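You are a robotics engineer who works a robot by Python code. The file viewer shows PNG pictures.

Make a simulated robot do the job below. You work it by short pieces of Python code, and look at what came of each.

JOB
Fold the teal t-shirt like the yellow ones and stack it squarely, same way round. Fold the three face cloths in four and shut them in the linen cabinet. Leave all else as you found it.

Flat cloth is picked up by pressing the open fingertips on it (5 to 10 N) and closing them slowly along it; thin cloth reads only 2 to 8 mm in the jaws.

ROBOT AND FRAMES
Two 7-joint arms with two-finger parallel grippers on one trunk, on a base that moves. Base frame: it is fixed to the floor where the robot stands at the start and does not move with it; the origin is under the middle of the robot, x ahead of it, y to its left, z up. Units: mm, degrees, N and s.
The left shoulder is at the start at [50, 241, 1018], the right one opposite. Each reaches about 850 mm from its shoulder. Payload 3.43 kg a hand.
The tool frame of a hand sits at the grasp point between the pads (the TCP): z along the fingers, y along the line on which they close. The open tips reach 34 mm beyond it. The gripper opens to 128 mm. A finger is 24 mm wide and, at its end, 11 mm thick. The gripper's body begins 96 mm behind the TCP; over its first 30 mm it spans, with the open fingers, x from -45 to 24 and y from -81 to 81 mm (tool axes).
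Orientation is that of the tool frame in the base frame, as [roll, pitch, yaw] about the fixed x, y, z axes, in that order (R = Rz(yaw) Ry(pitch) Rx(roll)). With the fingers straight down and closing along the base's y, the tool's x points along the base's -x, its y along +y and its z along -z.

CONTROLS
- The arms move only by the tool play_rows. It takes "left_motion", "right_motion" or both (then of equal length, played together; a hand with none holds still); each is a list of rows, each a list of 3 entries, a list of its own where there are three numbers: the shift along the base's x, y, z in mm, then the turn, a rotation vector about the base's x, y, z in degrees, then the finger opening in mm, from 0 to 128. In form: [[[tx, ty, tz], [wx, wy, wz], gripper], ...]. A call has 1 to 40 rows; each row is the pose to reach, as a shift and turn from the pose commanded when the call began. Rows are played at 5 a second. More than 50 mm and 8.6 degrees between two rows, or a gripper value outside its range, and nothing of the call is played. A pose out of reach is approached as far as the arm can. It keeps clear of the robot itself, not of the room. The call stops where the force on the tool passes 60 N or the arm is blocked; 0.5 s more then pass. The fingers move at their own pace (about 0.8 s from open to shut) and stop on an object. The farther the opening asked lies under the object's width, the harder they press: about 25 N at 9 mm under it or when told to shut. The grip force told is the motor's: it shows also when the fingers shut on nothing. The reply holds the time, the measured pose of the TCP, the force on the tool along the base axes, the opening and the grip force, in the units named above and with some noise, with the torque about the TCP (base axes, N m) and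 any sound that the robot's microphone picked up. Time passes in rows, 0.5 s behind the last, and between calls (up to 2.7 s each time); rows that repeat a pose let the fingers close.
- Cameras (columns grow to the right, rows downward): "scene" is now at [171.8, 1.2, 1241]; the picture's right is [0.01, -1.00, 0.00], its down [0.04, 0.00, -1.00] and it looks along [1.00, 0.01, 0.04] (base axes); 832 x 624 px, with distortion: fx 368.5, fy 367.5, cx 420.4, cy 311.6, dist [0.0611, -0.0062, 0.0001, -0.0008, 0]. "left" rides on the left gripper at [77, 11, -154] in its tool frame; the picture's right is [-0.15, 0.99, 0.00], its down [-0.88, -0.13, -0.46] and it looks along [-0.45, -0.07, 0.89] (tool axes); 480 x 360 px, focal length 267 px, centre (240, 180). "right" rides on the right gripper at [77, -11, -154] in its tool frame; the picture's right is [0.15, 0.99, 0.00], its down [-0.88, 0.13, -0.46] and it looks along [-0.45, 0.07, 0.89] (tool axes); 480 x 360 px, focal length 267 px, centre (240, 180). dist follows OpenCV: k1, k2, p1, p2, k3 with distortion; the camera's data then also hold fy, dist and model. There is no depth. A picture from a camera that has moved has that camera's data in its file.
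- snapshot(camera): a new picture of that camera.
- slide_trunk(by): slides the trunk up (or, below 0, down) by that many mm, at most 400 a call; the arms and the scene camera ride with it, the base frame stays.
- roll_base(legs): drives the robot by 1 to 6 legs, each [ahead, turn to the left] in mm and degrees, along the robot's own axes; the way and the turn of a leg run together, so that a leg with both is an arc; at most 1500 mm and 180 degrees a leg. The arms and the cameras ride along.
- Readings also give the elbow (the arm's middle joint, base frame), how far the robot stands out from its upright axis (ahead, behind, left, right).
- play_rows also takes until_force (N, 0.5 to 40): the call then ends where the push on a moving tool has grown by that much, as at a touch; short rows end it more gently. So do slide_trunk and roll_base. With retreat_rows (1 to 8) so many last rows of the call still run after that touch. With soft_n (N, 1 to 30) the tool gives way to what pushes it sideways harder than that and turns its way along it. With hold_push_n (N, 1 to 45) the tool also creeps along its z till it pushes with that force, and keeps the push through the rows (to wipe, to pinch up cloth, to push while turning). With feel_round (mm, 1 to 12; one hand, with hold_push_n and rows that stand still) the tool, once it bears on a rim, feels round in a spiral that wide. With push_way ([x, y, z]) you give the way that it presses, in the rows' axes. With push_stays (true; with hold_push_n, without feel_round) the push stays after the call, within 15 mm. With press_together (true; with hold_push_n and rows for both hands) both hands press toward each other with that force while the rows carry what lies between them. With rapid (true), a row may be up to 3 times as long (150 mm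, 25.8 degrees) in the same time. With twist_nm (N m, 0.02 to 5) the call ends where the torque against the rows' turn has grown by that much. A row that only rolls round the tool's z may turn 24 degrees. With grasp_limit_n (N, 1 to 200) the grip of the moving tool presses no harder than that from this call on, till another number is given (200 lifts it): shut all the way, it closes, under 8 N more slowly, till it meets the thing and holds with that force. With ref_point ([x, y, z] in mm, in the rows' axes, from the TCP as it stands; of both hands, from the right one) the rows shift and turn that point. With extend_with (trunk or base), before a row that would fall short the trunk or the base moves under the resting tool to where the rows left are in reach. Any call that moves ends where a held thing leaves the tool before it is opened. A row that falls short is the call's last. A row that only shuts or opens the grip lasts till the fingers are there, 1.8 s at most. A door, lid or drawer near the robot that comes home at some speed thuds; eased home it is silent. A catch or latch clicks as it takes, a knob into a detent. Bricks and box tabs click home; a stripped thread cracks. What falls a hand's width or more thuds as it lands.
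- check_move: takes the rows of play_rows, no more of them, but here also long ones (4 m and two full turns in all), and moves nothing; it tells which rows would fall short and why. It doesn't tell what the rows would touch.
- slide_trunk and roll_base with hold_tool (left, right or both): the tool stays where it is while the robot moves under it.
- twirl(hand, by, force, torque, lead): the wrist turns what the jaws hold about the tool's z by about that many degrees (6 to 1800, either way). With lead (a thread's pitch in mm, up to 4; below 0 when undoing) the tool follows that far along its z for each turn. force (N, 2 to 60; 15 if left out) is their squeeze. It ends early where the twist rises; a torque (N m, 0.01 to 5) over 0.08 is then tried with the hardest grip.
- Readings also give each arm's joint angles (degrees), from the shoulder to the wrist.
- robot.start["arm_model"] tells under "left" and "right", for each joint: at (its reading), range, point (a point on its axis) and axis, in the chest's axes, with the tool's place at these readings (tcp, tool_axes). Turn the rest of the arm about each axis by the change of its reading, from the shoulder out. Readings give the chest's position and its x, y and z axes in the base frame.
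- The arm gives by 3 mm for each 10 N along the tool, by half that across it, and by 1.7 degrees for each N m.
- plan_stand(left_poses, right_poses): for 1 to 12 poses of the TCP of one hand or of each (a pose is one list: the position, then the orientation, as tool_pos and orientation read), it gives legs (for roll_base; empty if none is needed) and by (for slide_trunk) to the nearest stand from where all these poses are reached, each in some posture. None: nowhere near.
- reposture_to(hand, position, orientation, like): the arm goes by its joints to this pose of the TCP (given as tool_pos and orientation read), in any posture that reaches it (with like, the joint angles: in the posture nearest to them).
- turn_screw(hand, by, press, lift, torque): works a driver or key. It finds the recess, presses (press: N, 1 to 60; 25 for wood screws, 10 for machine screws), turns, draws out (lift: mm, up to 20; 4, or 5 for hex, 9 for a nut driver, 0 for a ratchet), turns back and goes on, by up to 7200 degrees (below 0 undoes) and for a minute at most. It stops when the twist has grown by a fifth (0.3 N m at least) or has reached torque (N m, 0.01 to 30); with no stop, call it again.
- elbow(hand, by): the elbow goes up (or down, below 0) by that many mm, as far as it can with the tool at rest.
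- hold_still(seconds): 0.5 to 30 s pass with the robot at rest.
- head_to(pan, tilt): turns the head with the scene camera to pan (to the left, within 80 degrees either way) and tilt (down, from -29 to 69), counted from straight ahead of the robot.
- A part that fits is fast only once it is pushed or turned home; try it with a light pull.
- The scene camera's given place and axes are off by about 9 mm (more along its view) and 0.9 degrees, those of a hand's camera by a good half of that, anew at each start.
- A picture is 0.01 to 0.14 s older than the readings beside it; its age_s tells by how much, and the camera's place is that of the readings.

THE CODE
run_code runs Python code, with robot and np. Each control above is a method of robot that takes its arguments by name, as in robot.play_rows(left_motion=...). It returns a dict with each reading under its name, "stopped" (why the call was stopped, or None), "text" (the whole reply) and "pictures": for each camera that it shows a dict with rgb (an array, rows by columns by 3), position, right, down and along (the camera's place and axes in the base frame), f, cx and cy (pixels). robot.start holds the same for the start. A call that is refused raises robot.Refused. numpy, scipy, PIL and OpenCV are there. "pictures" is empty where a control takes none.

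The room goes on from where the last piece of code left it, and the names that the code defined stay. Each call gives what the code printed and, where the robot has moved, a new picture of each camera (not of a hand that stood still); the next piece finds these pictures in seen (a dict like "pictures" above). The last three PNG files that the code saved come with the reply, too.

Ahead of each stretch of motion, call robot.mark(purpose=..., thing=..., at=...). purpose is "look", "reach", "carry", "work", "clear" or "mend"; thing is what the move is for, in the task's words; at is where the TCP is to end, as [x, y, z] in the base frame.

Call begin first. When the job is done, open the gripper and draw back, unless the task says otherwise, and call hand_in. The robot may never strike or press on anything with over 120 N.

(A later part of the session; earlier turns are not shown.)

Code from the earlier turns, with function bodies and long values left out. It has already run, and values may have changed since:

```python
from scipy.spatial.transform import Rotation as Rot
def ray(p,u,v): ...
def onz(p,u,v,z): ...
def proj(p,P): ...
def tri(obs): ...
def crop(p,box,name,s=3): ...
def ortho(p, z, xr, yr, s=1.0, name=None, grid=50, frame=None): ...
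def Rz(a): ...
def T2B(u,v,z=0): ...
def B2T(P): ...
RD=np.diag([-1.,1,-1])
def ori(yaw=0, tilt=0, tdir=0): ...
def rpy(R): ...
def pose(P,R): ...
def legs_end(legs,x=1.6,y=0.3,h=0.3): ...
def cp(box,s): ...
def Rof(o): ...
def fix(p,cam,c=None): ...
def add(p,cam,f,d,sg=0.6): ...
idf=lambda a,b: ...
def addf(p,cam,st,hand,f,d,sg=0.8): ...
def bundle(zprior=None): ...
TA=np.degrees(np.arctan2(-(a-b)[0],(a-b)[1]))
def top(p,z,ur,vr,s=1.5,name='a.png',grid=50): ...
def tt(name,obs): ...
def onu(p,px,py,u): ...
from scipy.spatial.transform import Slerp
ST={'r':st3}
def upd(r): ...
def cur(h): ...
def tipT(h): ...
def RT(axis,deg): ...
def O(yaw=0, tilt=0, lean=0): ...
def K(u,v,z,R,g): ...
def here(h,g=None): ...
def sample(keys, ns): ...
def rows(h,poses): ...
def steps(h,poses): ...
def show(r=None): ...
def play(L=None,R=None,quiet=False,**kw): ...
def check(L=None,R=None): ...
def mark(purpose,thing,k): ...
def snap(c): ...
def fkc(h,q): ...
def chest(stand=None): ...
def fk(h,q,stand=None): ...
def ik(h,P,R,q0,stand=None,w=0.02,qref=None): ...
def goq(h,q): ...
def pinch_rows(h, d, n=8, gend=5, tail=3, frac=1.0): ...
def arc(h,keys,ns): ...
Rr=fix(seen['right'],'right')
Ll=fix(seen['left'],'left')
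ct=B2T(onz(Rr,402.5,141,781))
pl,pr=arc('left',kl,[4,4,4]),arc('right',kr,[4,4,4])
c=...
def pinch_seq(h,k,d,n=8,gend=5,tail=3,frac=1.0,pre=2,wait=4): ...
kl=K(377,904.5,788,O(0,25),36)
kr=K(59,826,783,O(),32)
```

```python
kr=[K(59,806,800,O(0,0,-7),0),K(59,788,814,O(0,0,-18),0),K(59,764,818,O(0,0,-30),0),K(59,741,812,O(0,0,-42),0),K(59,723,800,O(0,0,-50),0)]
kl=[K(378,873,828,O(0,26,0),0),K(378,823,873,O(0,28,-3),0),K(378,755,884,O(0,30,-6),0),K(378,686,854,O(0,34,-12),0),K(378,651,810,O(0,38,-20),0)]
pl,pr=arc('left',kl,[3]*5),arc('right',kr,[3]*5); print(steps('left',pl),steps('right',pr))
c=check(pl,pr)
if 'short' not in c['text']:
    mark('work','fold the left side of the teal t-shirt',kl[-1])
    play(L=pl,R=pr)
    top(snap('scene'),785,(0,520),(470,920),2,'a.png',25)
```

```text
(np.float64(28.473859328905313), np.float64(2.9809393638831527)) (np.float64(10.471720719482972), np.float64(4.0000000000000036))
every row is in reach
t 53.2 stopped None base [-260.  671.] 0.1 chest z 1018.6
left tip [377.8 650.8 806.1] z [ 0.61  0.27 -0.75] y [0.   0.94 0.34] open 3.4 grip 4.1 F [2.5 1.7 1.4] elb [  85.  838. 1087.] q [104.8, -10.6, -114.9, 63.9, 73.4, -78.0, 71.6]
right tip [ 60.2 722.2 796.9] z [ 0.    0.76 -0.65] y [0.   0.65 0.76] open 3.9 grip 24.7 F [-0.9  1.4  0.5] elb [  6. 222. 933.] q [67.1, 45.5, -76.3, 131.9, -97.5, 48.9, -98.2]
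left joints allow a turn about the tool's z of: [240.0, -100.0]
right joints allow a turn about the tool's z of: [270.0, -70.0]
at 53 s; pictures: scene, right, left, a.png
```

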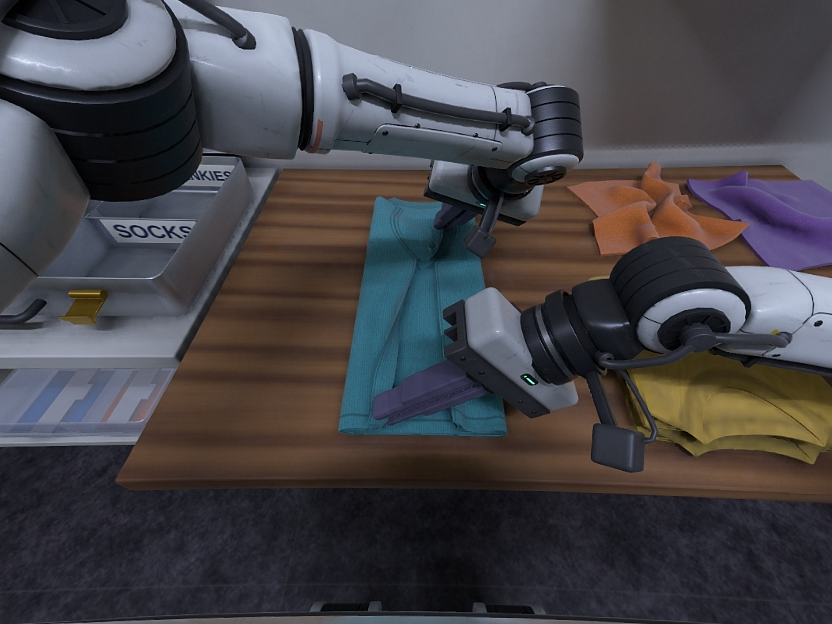

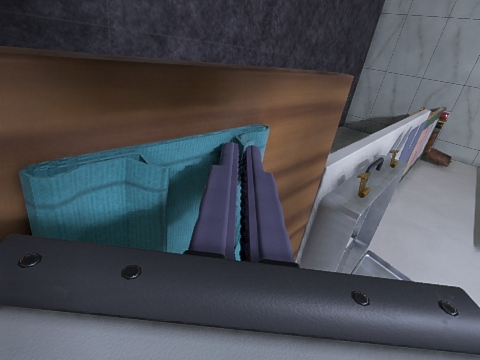

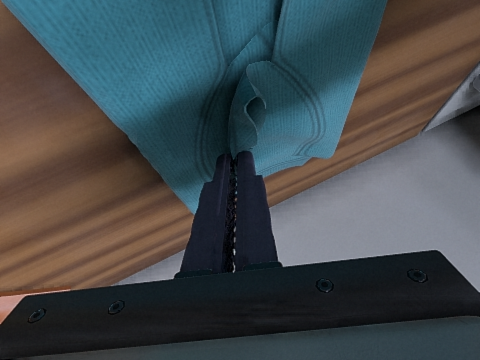

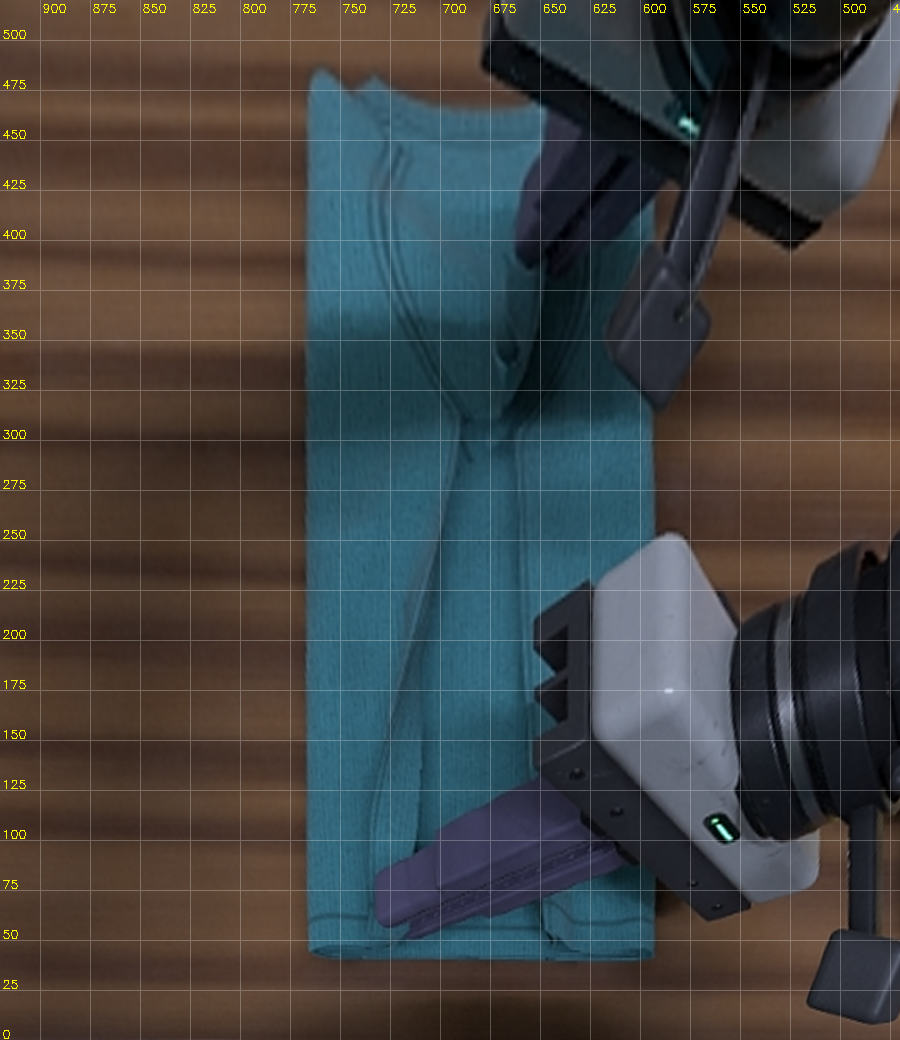

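```python
def OA(yaw,tilt=0,wdir=180):
    # yaw about z; the wrist leans by tilt toward table direction wdir (0 = away from the robot, 90 = left)
    ax=[-np.sin(np.radians(wdir)),np.cos(np.radians(wdir)),0]
    return RT(ax,tilt)@Rz(TA+yaw)@RD
kr=[K(59,724,804,O(0,0,-50),18),K(59,692,806,O(0,0,-48),28),K(70,640,850,O(-10,0,-35),32),K(170,570,900,OA(-50,25,-110),36)]
kl=[K(378,649,810,O(0,38,-20),20),K(378,612,815,O(0,38,-15),26),K(372,610,850,O(0,35,-5),32),K(385,770,880,OA(-25,30,155),36)]
pl,pr=arc('left',kl,[3,3,4,6]),arc('right',kr,[3,3,4,6]); print(steps('left',pl),steps('right',pr))
c=check(pl,pr)
if 'short' not in c['text']:
    mark('clear','teal t-shirt',kl[-1])
    play(L=pl,R=pr)
    top(snap('scene'),785,(0,520),(470,920),2,'a.png',25)
```

```text
(np.float64(43.58284894434195), np.float64(4.292373470997369)) (np.float64(26.783020812621004), np.float64(6.64713577558002))
every row is in reach
t 57.1 stopped None base [-260.  671.] 0.1 chest z 1018.1
left tip [384.7 770.2 879.4] z [ 0.45 -0.21 -0.87] y [ 0.42  0.91 -0.  ] open 36.4 grip 0.1 F [1.2 1.2 0.1] elb [  59. 1048. 1099.] q [107.4, 29.5, -99.3, 81.3, 91.3, -65.0, 28.8]
right tip [169.5 569.6 899.5] z [ 0.14  0.4  -0.9 ] y [0.74 0.57 0.37] open 35.2 grip 0.1 F [-1.9  0.3 -0.7] elb [   6.  207. 1042.] q [94.6, 49.5, -71.1, 114.6, -76.3, 83.7, -62.2]
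left joints allow a turn about the tool's z of: [200.0, -140.0]
right joints allow a turn about the tool's z of: [240.0, -110.0]
at 57 s; pictures: scene, right, left, a.png
```

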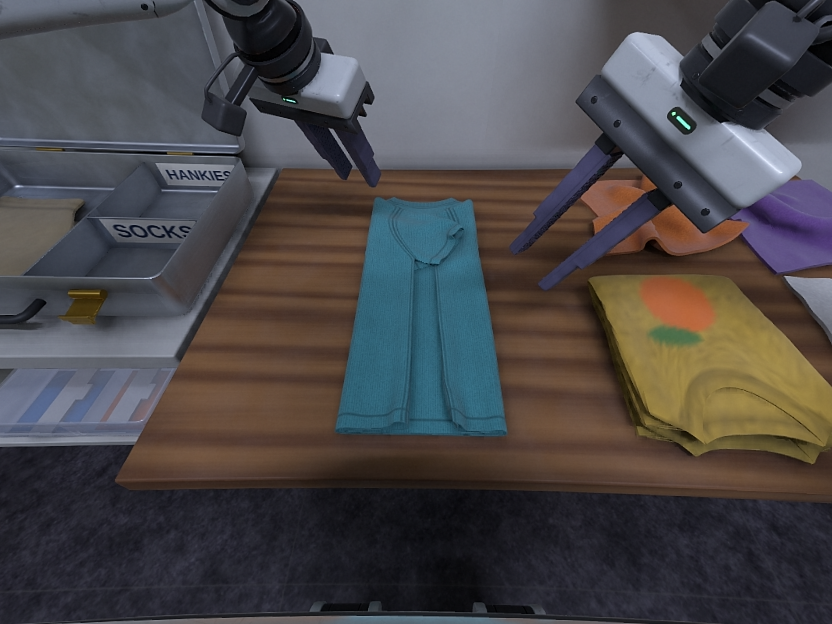

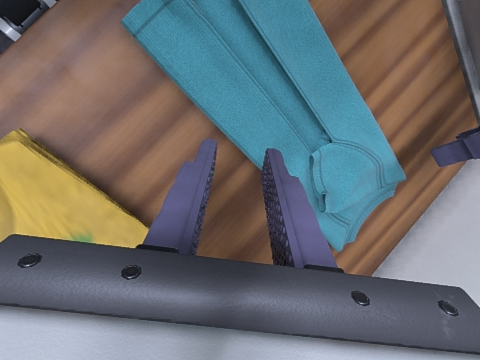

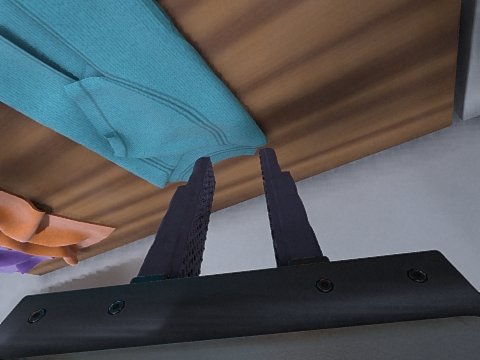

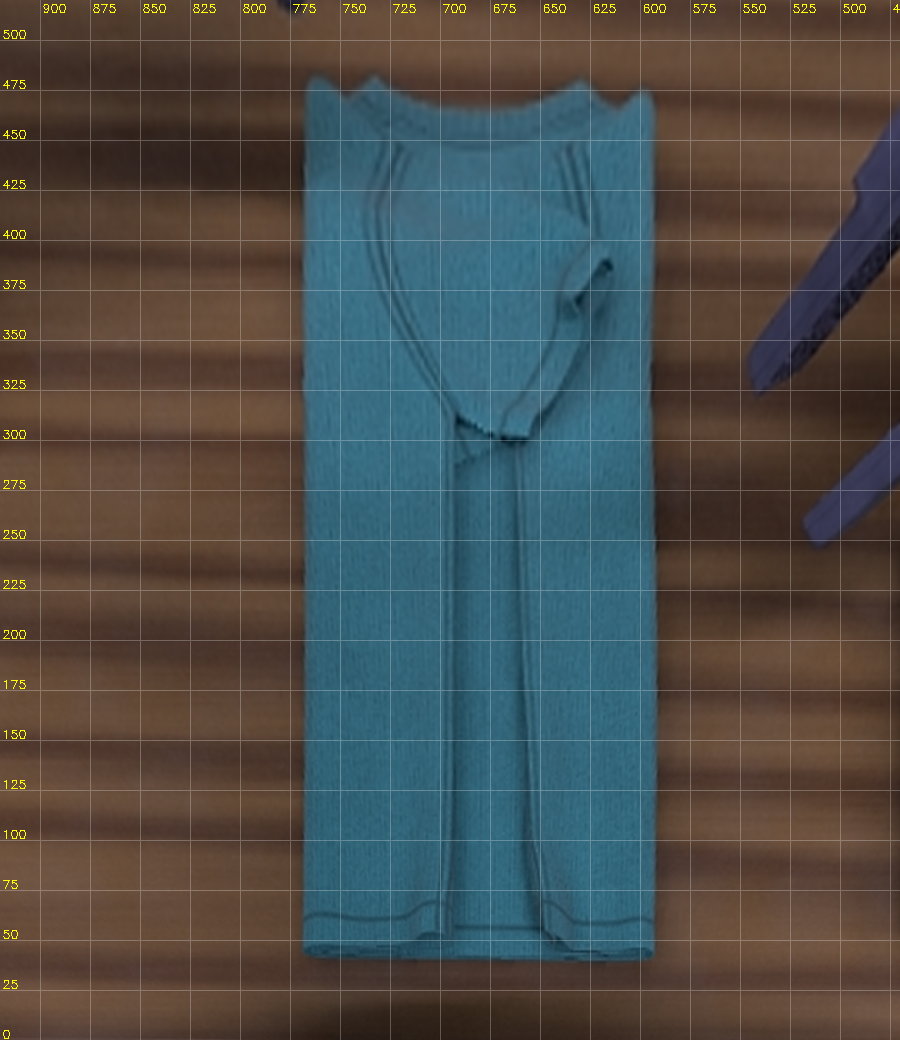

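```python
Sc=fix(seen['scene'],'scene');Rr=fix(seen['right'],'right'); Ll=fix(seen['left'],'left')
tt('hornR',[(Sc,472,199),(Rr,341,251),(Ll,164,188)])
tt('hornL',[(Sc,376,197),(Rr,407,179),(Ll,267,142)])
def Rz_tool(R,a): return R@Rz(a)
RR0=OA(-135,32,-135); RL0=OA(-45,32,135)
RR1=OA(-45,26,-120); RL1=OA(-135,26,120)
def mid(Ra,Rb,s): return Slerp([0,1],Rot.from_matrix([Ra,Rb]))([s]).as_matrix()[0]
kr=[K(340,580,880,OA(-100,30,-125),36),K(452,621,805,RR0,36),K(441,632,789,RR0,0),K(390,632,880,mid(RR0,RR1,.25),0),K(260,632,935,mid(RR0,RR1,.55),0),K(130,632,880,mid(RR0,RR1,.85),0),K(77,632,803,RR1,0)]
kl=[K(420,755,850,OA(-38,32,140),36),K(454,739,805,RL0,36),K(443,728,789,RL0,0),K(390,728,880,mid(RL0,RL1,.25),0),K(260,728,935,mid(RL0,RL1,.55),0),K(130,728,880,mid(RL0,RL1,.85),0),K(77,728,803,RL1,0)]
check(kl,kr)
for h,ks in (('right',kr),('left',kl)):
    q=ST['r'][h+'_joint angles']
    for k in ks:
        q,e=ik(h,k[0],k[1],q); pts=fk(h,q)[2]; print(h,q.round(0),round(e,1),B2T(pts[3]).round(0),B2T(pts[5]).round(0))
```

```text
hornR [468.2 596.6 789.9] [3.2, 2.7, 2.0]
hornL [472.7 764.  790.8] [1.3, 1.9, 0.9]
every row is in reach
right [ 93.  35. -77.  83. -86.  75. -32.] 0.0 [  55.  267. 1035.] [ 263.  469. 1114.]
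right [ 87.  16. -80.  51. -92.  64. -11.] 0.0 [  95.  365. 1008.] [ 351.  520. 1034.]
right [ 86.  17. -81.  56. -94.  62.  -7.] 0.0 [  93.  360. 1000.] [ 340.  531. 1018.]
right [ 94.  23. -78.  69. -90.  72. -21.] 0.0 [  83.  326. 1041.] [ 299.  524. 1110.]
right [ 99.  35. -74.  98. -85.  80. -29.] 0.0 [  53.  270. 1066.] [ 183.  522. 1169.]
right [ 96.  43. -75. 127. -87.  78. -35.] 0.0 [  31.  235. 1050.] [  66.  525. 1120.]
right [  89.   44.  -82.  139. -100.   74.  -37.] 0.0 [  29.  230. 1017.] [  18.  530. 1046.]
left [ 99.  26. -95.  68.  97. -60.   4.] 0.0 [  74. 1032. 1063.] [ 310.  847. 1079.]
left [ 93.  18. -93.  52. 100. -59. -13.] 0.0 [  92.  989. 1032.] [ 353.  840. 1034.]
left [ 92.  19. -94.  56.  98. -57.  -9.] 0.0 [  91.  994. 1026.] [ 342.  829. 1018.]
left [101.  26. -91.  70. 101. -66. -24.] 0.0 [  73. 1031. 1071.] [ 299.  836. 1110.]
left [108.  38. -86.  99. 103. -73. -32.] 0.0 [  33. 1090. 1099.] [ 183.  838. 1169.]
left [107.  47. -86. 128.  98. -70. -38.] 0.0 [   5. 1127. 1085.] [  66.  835. 1120.]
left [100.  48. -93. 141.  83. -66. -39.] 0.0 [   9. 1131. 1055.] [  18.  830. 1046.]
at 57 s; pictures: scene
```

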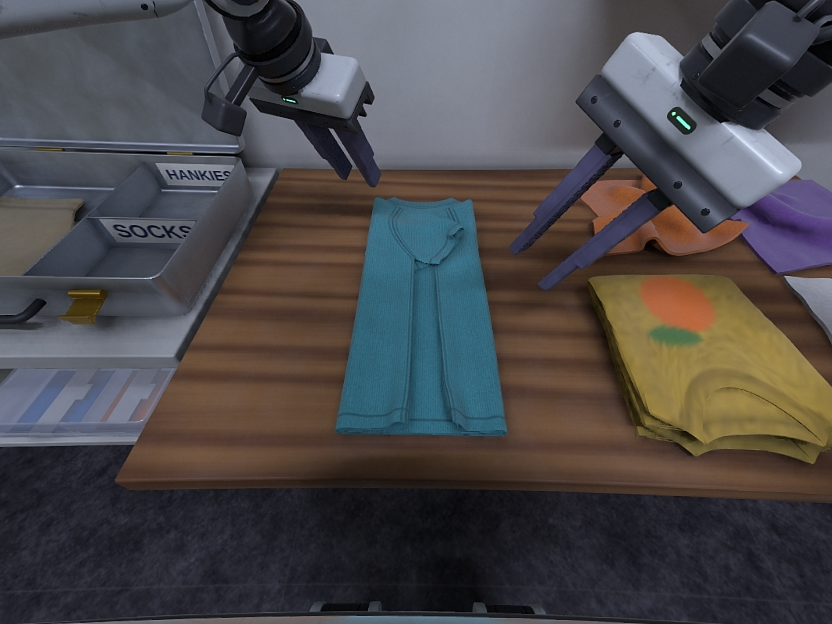

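```python
pr=arc('right',[K(330,605,855,OA(-100,30,-125),36),K(451,621,804,RR0,36)],[7,6])
pl=arc('left',[K(420,755,845,OA(-36,32,142),36),K(455,739,804,RL0,36)],[7,6]); print(steps('left',pl),steps('right',pr))
mark('reach','teal t-shirt, shoulders',pr[-1])
play(L=pl,R=pr)
top(snap('right'),785,(380,520),(550,700),5,'a.png',10)
top(snap('left'),785,(380,520),(660,810),5,'b.png',10)
```

```text
(np.float64(10.273094924201288), np.float64(1.6556678094523263)) (np.float64(24.931423990903102), np.float64(7.017080388733989))
t 60.3 stopped None base [-260.  671.] -0.0 chest z 1016.8
left tip [454.6 738.5 803.6] z [ 0.38 -0.37 -0.85] y [0.71 0.71 0.  ] open 36.4 grip 0.1 F [-1.5  3.4  1.8] elb [  92.  990. 1029.] q [92.4, 18.1, -91.9, 51.8, 99.3, -58.9, -13.3]
right tip [450.6 621.  803.5] z [ 0.37  0.37 -0.85] y [ 0.71 -0.71  0.  ] open 35.2 grip 0.1 F [-0.7 -0.7 -0.1] elb [  95.  363. 1006.] q [87.4, 16.0, -80.1, 51.8, -92.0, 64.3, -11.0]
left joints allow a turn about the tool's z of: [150.0, -190.0]
right joints allow a turn about the tool's z of: [180.0, -160.0]
at 60 s; pictures: scene, right, left, a.png, b.png
```

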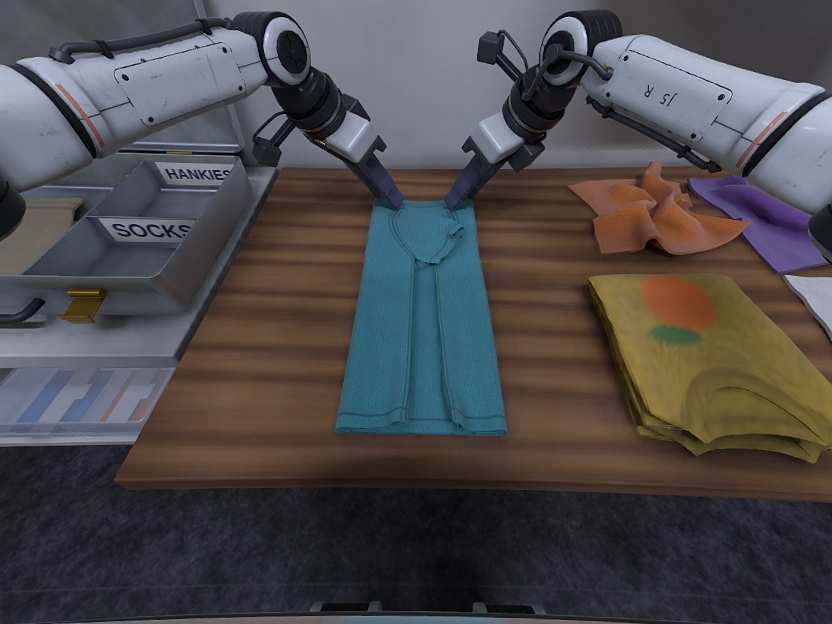

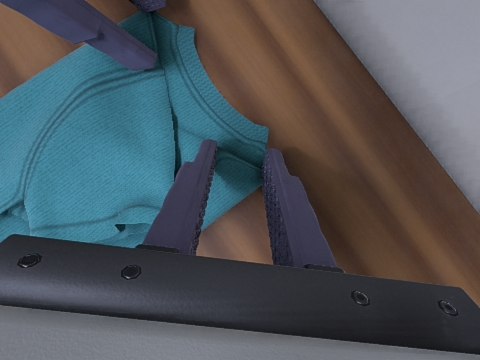

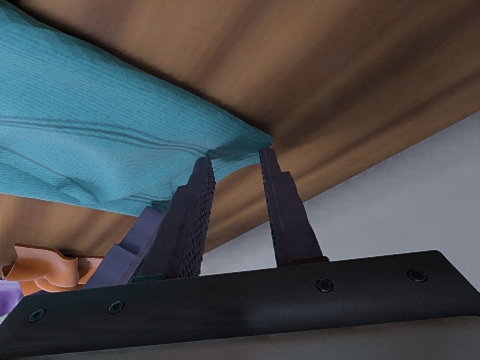

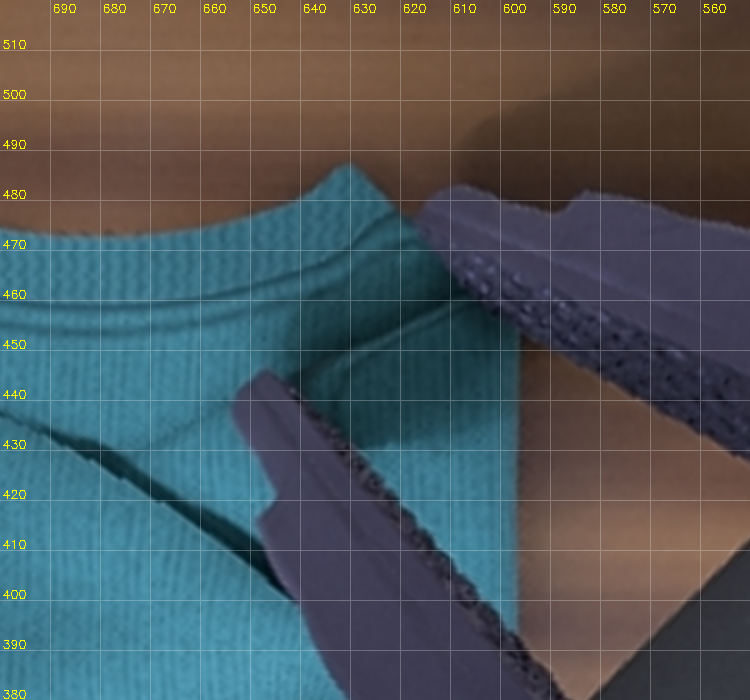

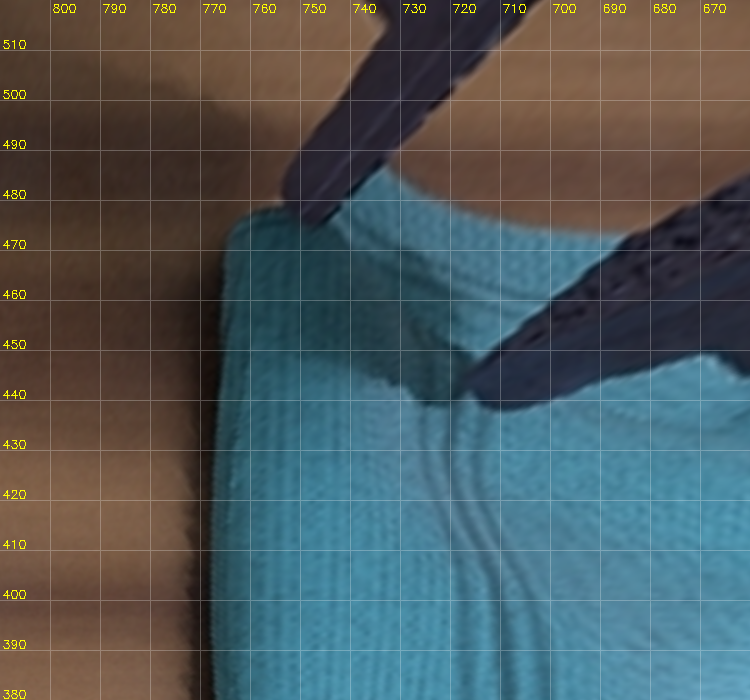

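```python
kl=K(454,738.5,791.5,RL0,36); kr=K(450,622.5,791.5,RR0,36)
mark('reach','teal t-shirt, shoulders',kl)
play(L=pinch_seq('left',kl,[-.707,-.707,0]),R=pinch_seq('right',kr,[-.707,.707,0]),hold_push_n=7,push_way=[0,0,-1])
```

```text
t 68.9 stopped None base [-260.  671.] -0.0 chest z 1016.8
left tip [443.6 728.2 790. ] z [ 0.38 -0.38 -0.84] y [0.71 0.7  0.  ] open 3.8 grip 5.2 F [1.8 5.7 6.6] elb [  91.  995. 1021.] q [91.0, 19.0, -92.2, 55.9, 97.2, -57.0, -10.0]
right tip [440.6 633.2 790.1] z [ 0.38  0.38 -0.84] y [ 0.7  -0.71 -0.  ] open 1.9 grip 24.5 F [ 1.6 -2.9  8.1] elb [ 92. 357. 997.] q [85.6, 17.3, -81.0, 56.8, -94.0, 61.5, -6.5]
left joints allow a turn about the tool's z of: [160.0, -180.0]
right joints allow a turn about the tool's z of: [180.0, -160.0]
at 69 s; pictures: scene, right, left
```

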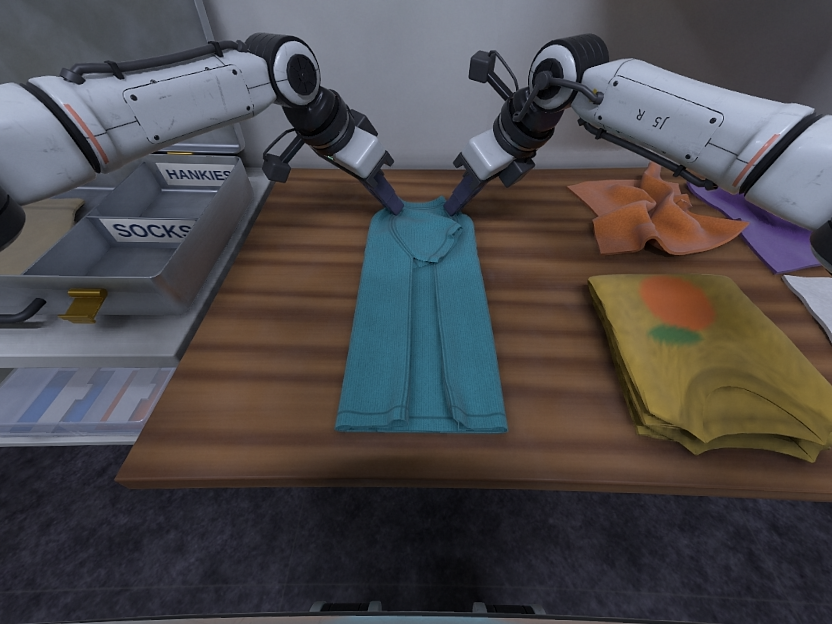

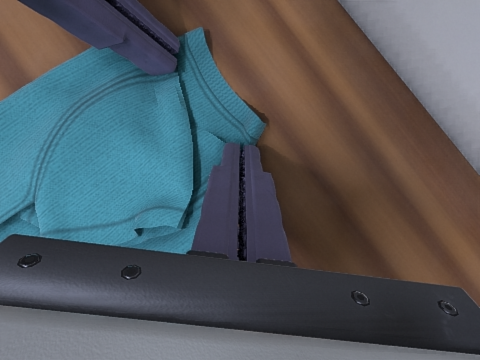

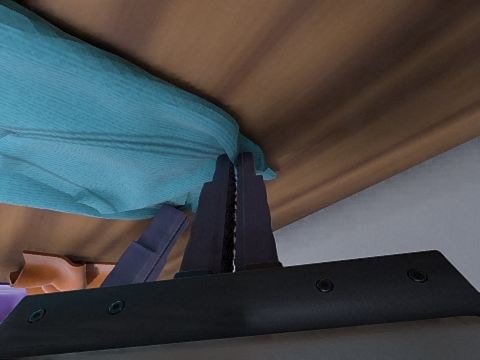

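```python
kr=[K(428,633,830,mid(RR0,RR1,.1),0),K(395,633,878,mid(RR0,RR1,.25),0)]
kl=[K(431,728,830,mid(RL0,RL1,.1),0),K(397,728,878,mid(RL0,RL1,.25),0)]
mark('work','fold the teal t-shirt in half',kl[-1])
play(L=arc('left',kl,[3,3]),R=arc('right',kr,[3,3]))
crop(seen['scene'],(340,130,520,300),'a.png',5)
```

```text
t 70.6 stopped None base [-260.  671.] -0.0 chest z 1018.4
left tip [396.7 727.6 872.4] z [ 0.34 -0.39 -0.86] y [0.89 0.42 0.16] open 3.8 grip 4.5 F [ 0.9  2.5 -2.1] elb [  78. 1023. 1065.] q [99.3, 24.6, -89.7, 68.0, 99.2, -66.3, -24.0]
right tip [393.7 632.8 871.4] z [ 0.33  0.39 -0.86] y [ 0.9  -0.41  0.16] open 1.9 grip 24.0 F [ 0.7 -0.3 -1.3] elb [  86.  333. 1039.] q [93.2, 21.9, -78.7, 67.4, -89.8, 72.2, -22.5]
left joints allow a turn about the tool's z of: [140.0, -200.0]
right joints allow a turn about the tool's z of: [190.0, -150.0]
at 71 s; pictures: scene, right, left, a.png
```

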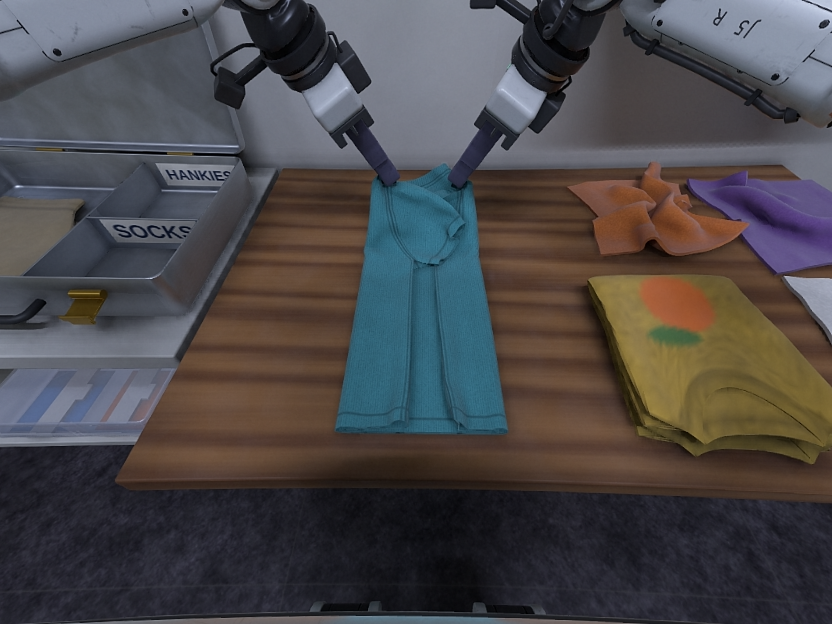

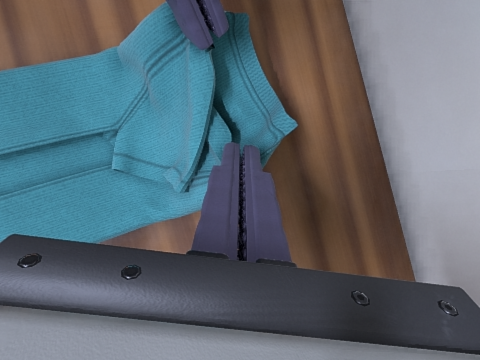

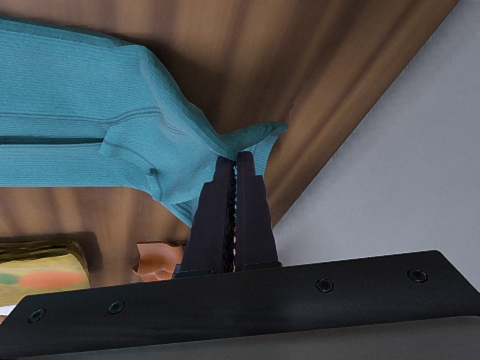

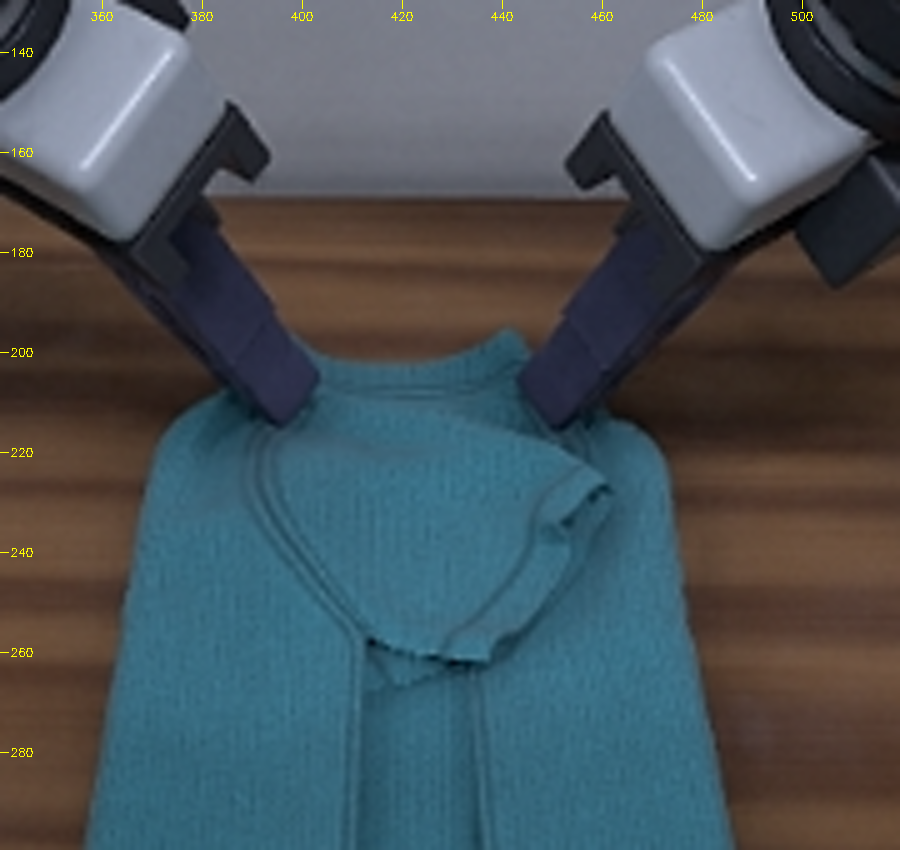

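```python
kr=[K(335,633,920,mid(RR0,RR1,.42),0),K(255,633,935,mid(RR0,RR1,.6),0),K(150,633,900,mid(RR0,RR1,.82),0),K(100,633,850,mid(RR0,RR1,.95),0),K(82,633,812,RR1,0)]
kl=[K(337,728,920,mid(RL0,RL1,.42),0),K(255,728,935,mid(RL0,RL1,.6),0),K(148,728,900,mid(RL0,RL1,.82),0),K(97,728,850,mid(RL0,RL1,.95),0),K(79,728,812,RL1,0)]
pl,pr=arc('left',kl,[3,3,4,3,3]),arc('right',kr,[3,3,4,3,3]); print(steps('left',pl),steps('right',pr))
c=check(pl,pr)
if 'short' not in c['text']:
    mark('work','fold the teal t-shirt in half',kl[-1])
    play(L=pl,R=pr)
    top(snap('scene'),792,(0,320),(520,840),3,'a.png',20)
```

```text
(np.float64(29.538611334274204), np.float64(5.31305865252232)) (np.float64(29.03302555104541), np.float64(5.313058652522312))
every row is in reach
t 74.6 stopped None base [-260.  671.] -0.0 chest z 1017.8
left tip [ 77.9 728.3 811.7] z [ 0.21 -0.38 -0.9 ] y [ 0.66 -0.62  0.42] open 3.6 grip 4.5 F [0.9 1.5 0. ] elb [   8. 1132. 1056.] q [100.1, 48.6, -91.0, 140.0, 85.5, -67.0, -41.0]
right tip [ 82.2 633.5 812.4] z [ 0.22  0.38 -0.9 ] y [0.66 0.62 0.43] open 1.9 grip 24.4 F [-1.8 -0.6  0.8] elb [  31.  232. 1021.] q [89.9, 43.3, -80.9, 138.3, -98.7, 74.9, -38.1]
left joints allow a turn about the tool's z of: [130.0, -210.0]
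right joints allow a turn about the tool's z of: [210.0, -130.0]
at 75 s; pictures: scene, right, left, a.png
```

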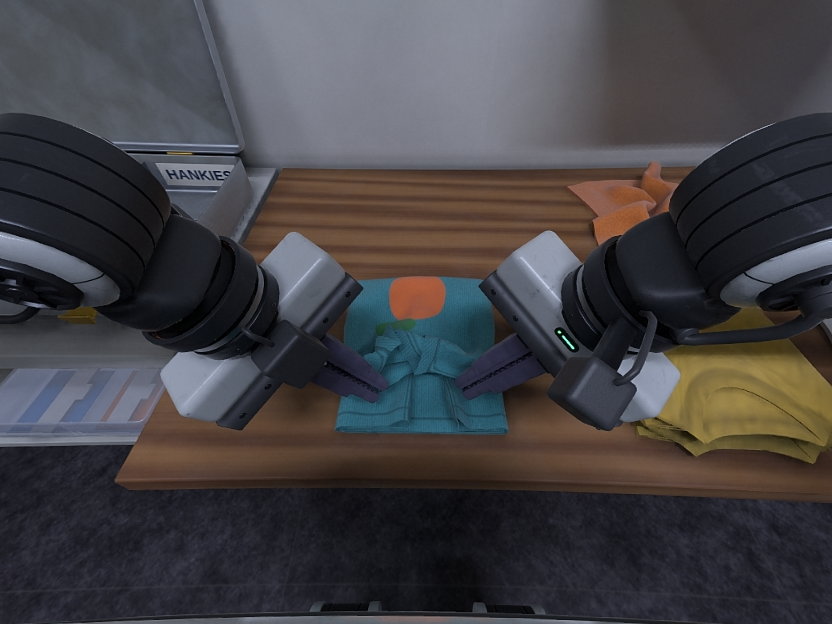

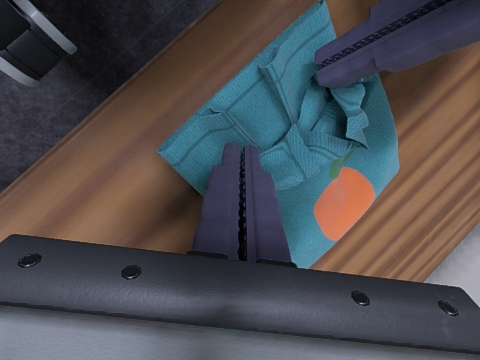

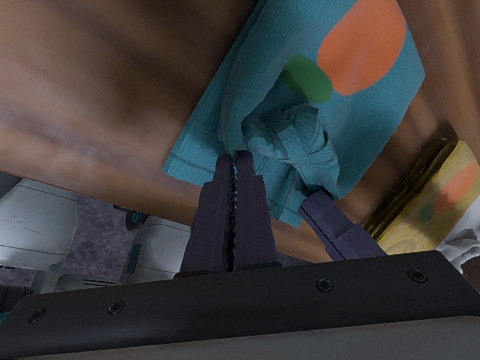

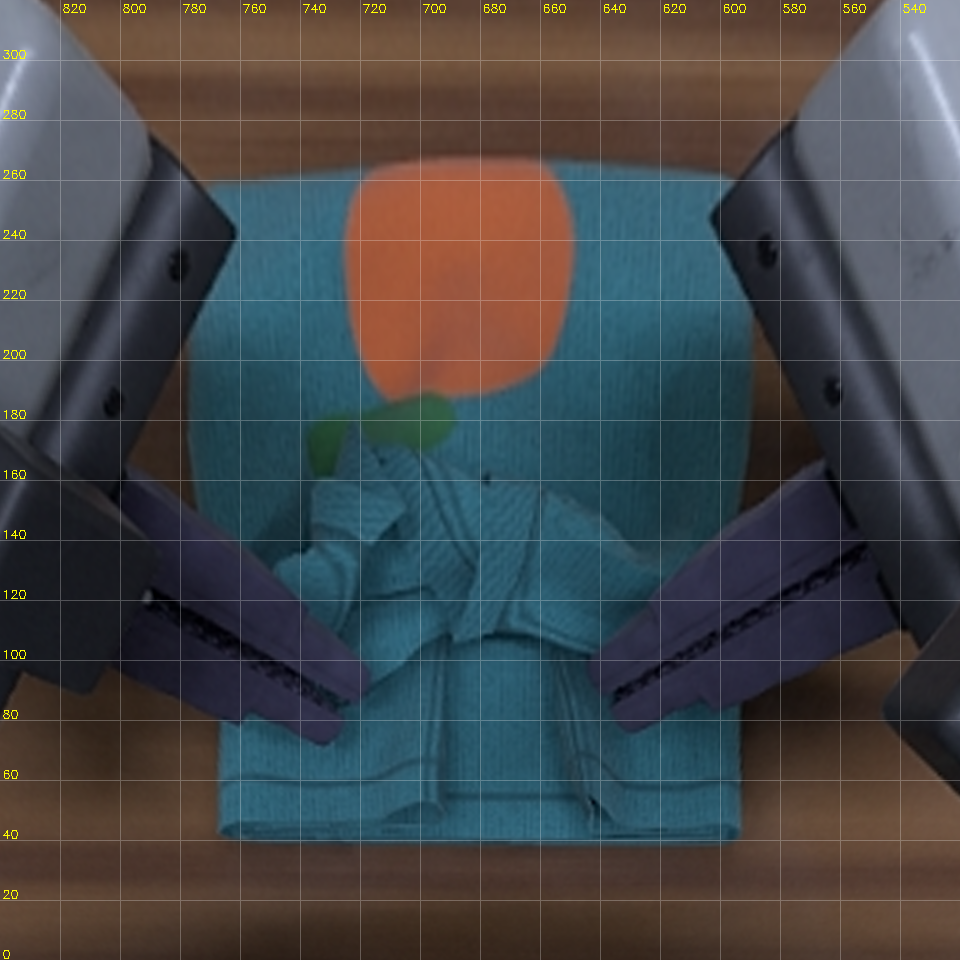

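```python
crop(seen['scene'],(330,270,520,440),'a.png',6)
crop(seen['right'],(150,0,410,260),'b.png',4)
crop(seen['left'],(150,0,410,260),'c.png',4)
Sc=fix(seen['scene'],'scene');Rr=fix(seen['right'],'right'); Ll=fix(seen['left'],'left')
```

```text
at 75 s; pictures: a.png, b.png, c.png
```

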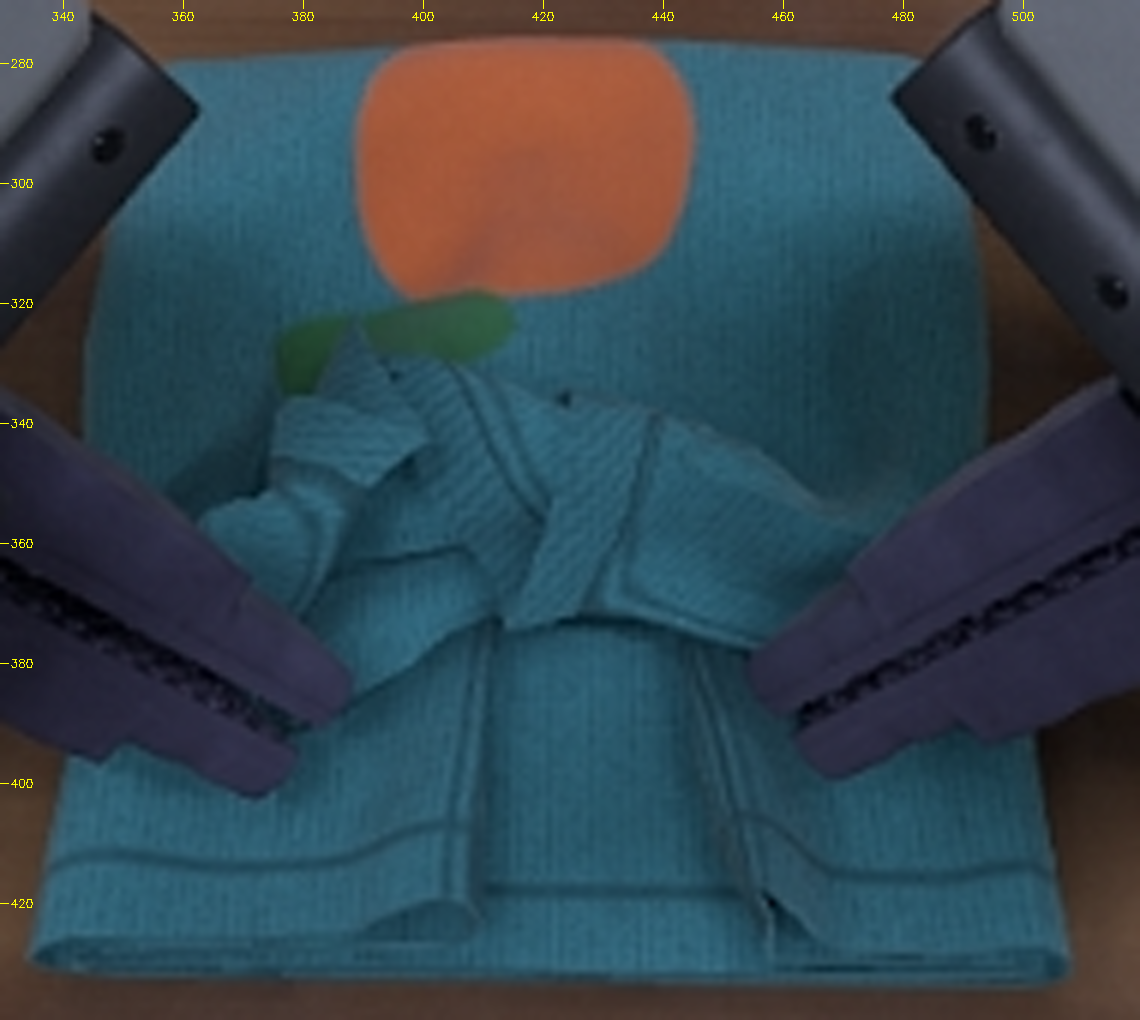

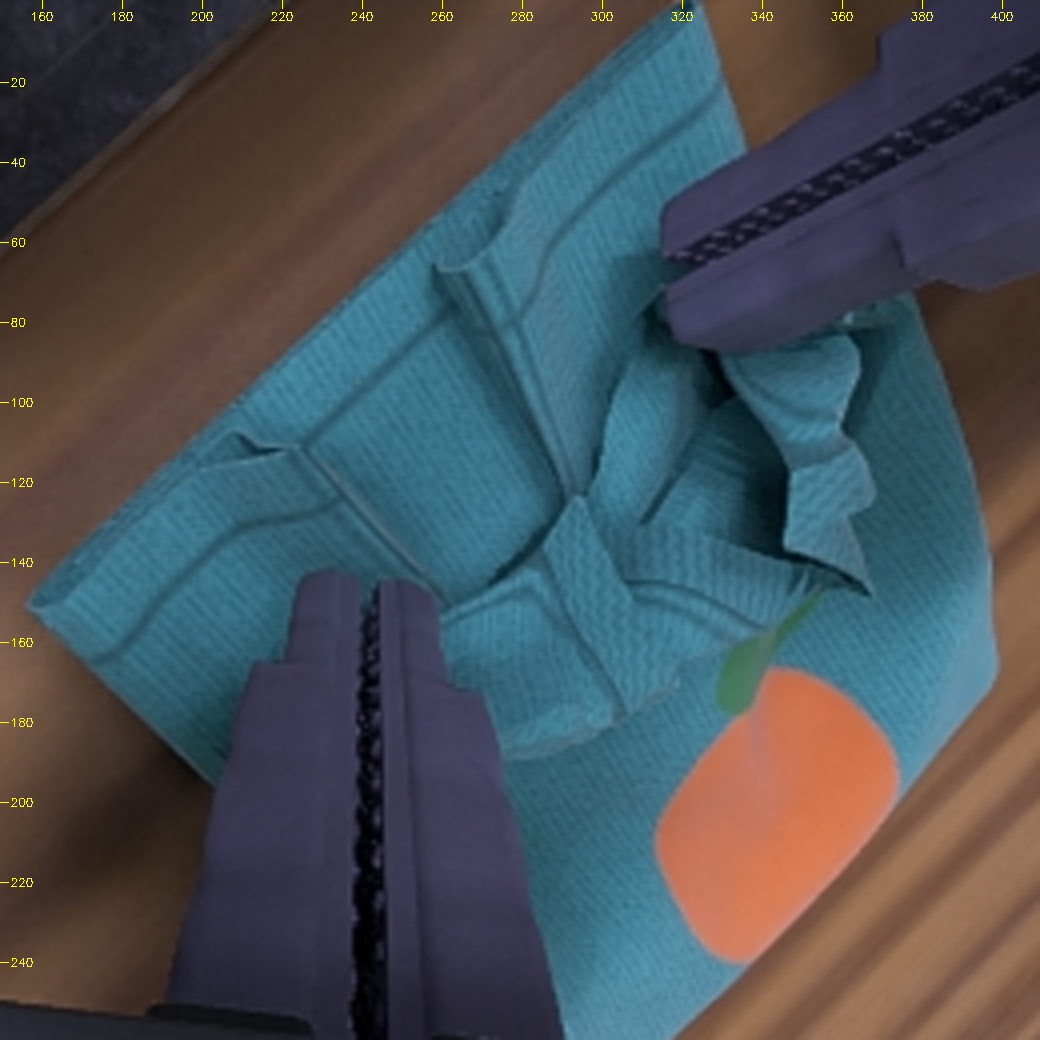

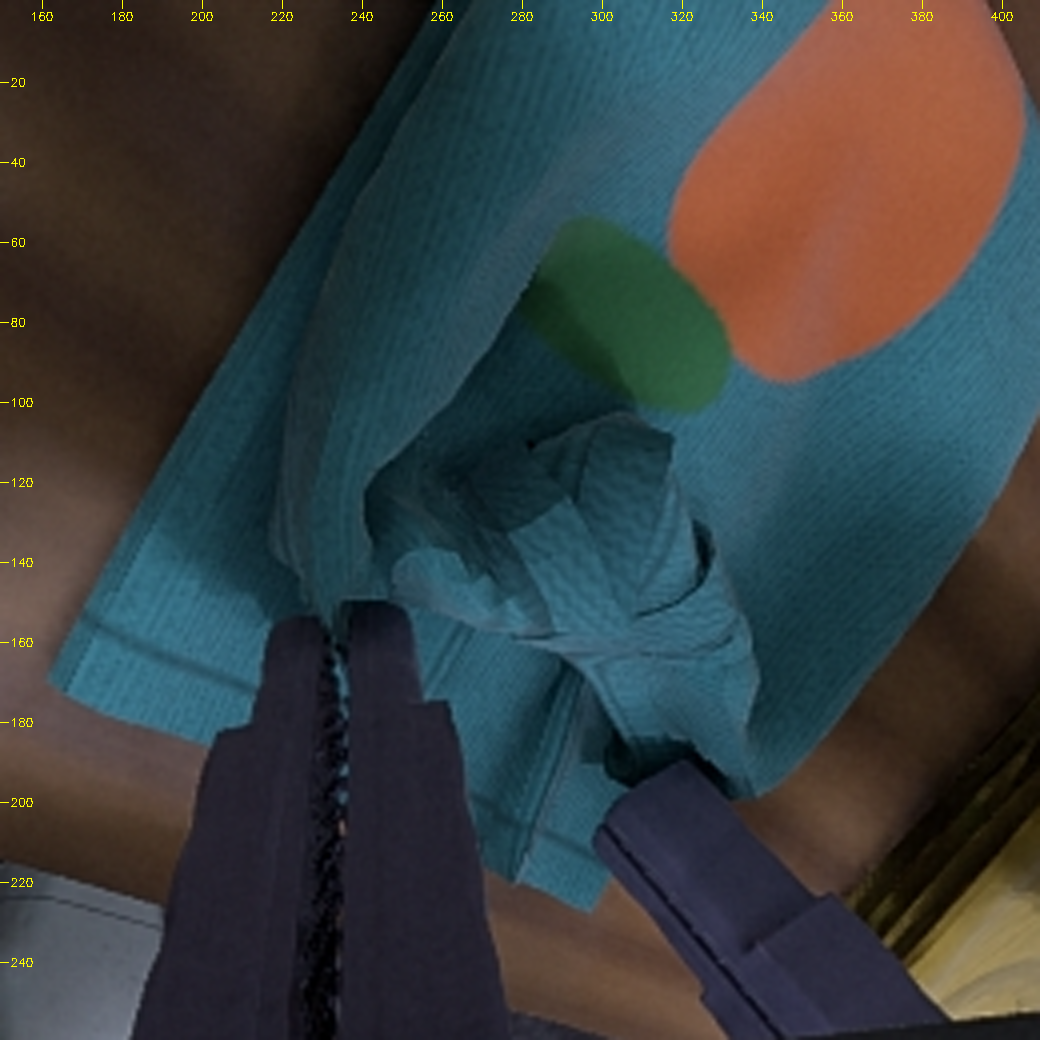

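```python
RR2=OA(-45,20,-105); RL2=OA(-135,20,105)
kr=[K(78,628,803,RR1,0),K(76,626,805,RR1,22),K(45,595,806,RR2,28),K(40,575,835,RR2,36),K(70,560,880,OA(-35,15,-95),44)]
kl=[K(75,733,803,RL1,0),K(73,735,805,RL1,22),K(42,766,806,RL2,28),K(38,786,835,RL2,36),K(70,800,880,OA(-145,15,95),44)]
pl,pr=arc('left',kl,[2,3,5,2,3]),arc('right',kr,[2,3,5,2,3]); print(steps('left',pl),steps('right',pr))
c=check(pl,pr)
if 'short' not in c['text']:
    mark('clear','teal t-shirt',kl[-1])
    play(L=pl,R=pr)
    Sc=snap('scene'); top(Sc,792,(0,320),(520,840),3,'a.png',20)
```

```text
(np.float64(23.196836455014406), np.float64(3.7258332065936846)) (np.float64(22.2399099272092), np.float64(3.7258332065936877))
every row is in reach
t 78.1 stopped None base [-260.  671.] -0.0 chest z 1018.7
left tip [ 70.5 800.2 880.6] z [ 0.02 -0.26 -0.97] y [ 0.57 -0.79  0.22] open 44.4 grip 0.1 F [-0.3  2.9  0.8] elb [ -23. 1152. 1083.] q [108.4, 54.2, -83.7, 128.0, 114.3, -84.8, -68.8]
right tip [ 69.1 559.7 879.9] z [ 0.02  0.26 -0.96] y [0.57 0.79 0.22] open 43.8 grip 0.0 F [-2.2  0.3 -0.7] elb [   4.  207. 1056.] q [98.5, 49.5, -72.7, 127.7, -69.4, 89.8, -63.4]
left joints allow a turn about the tool's z of: [110.0, -270.0]
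right joints allow a turn about the tool's z of: [240.0, -110.0]
at 78 s; pictures: scene, right, left, a.png
```

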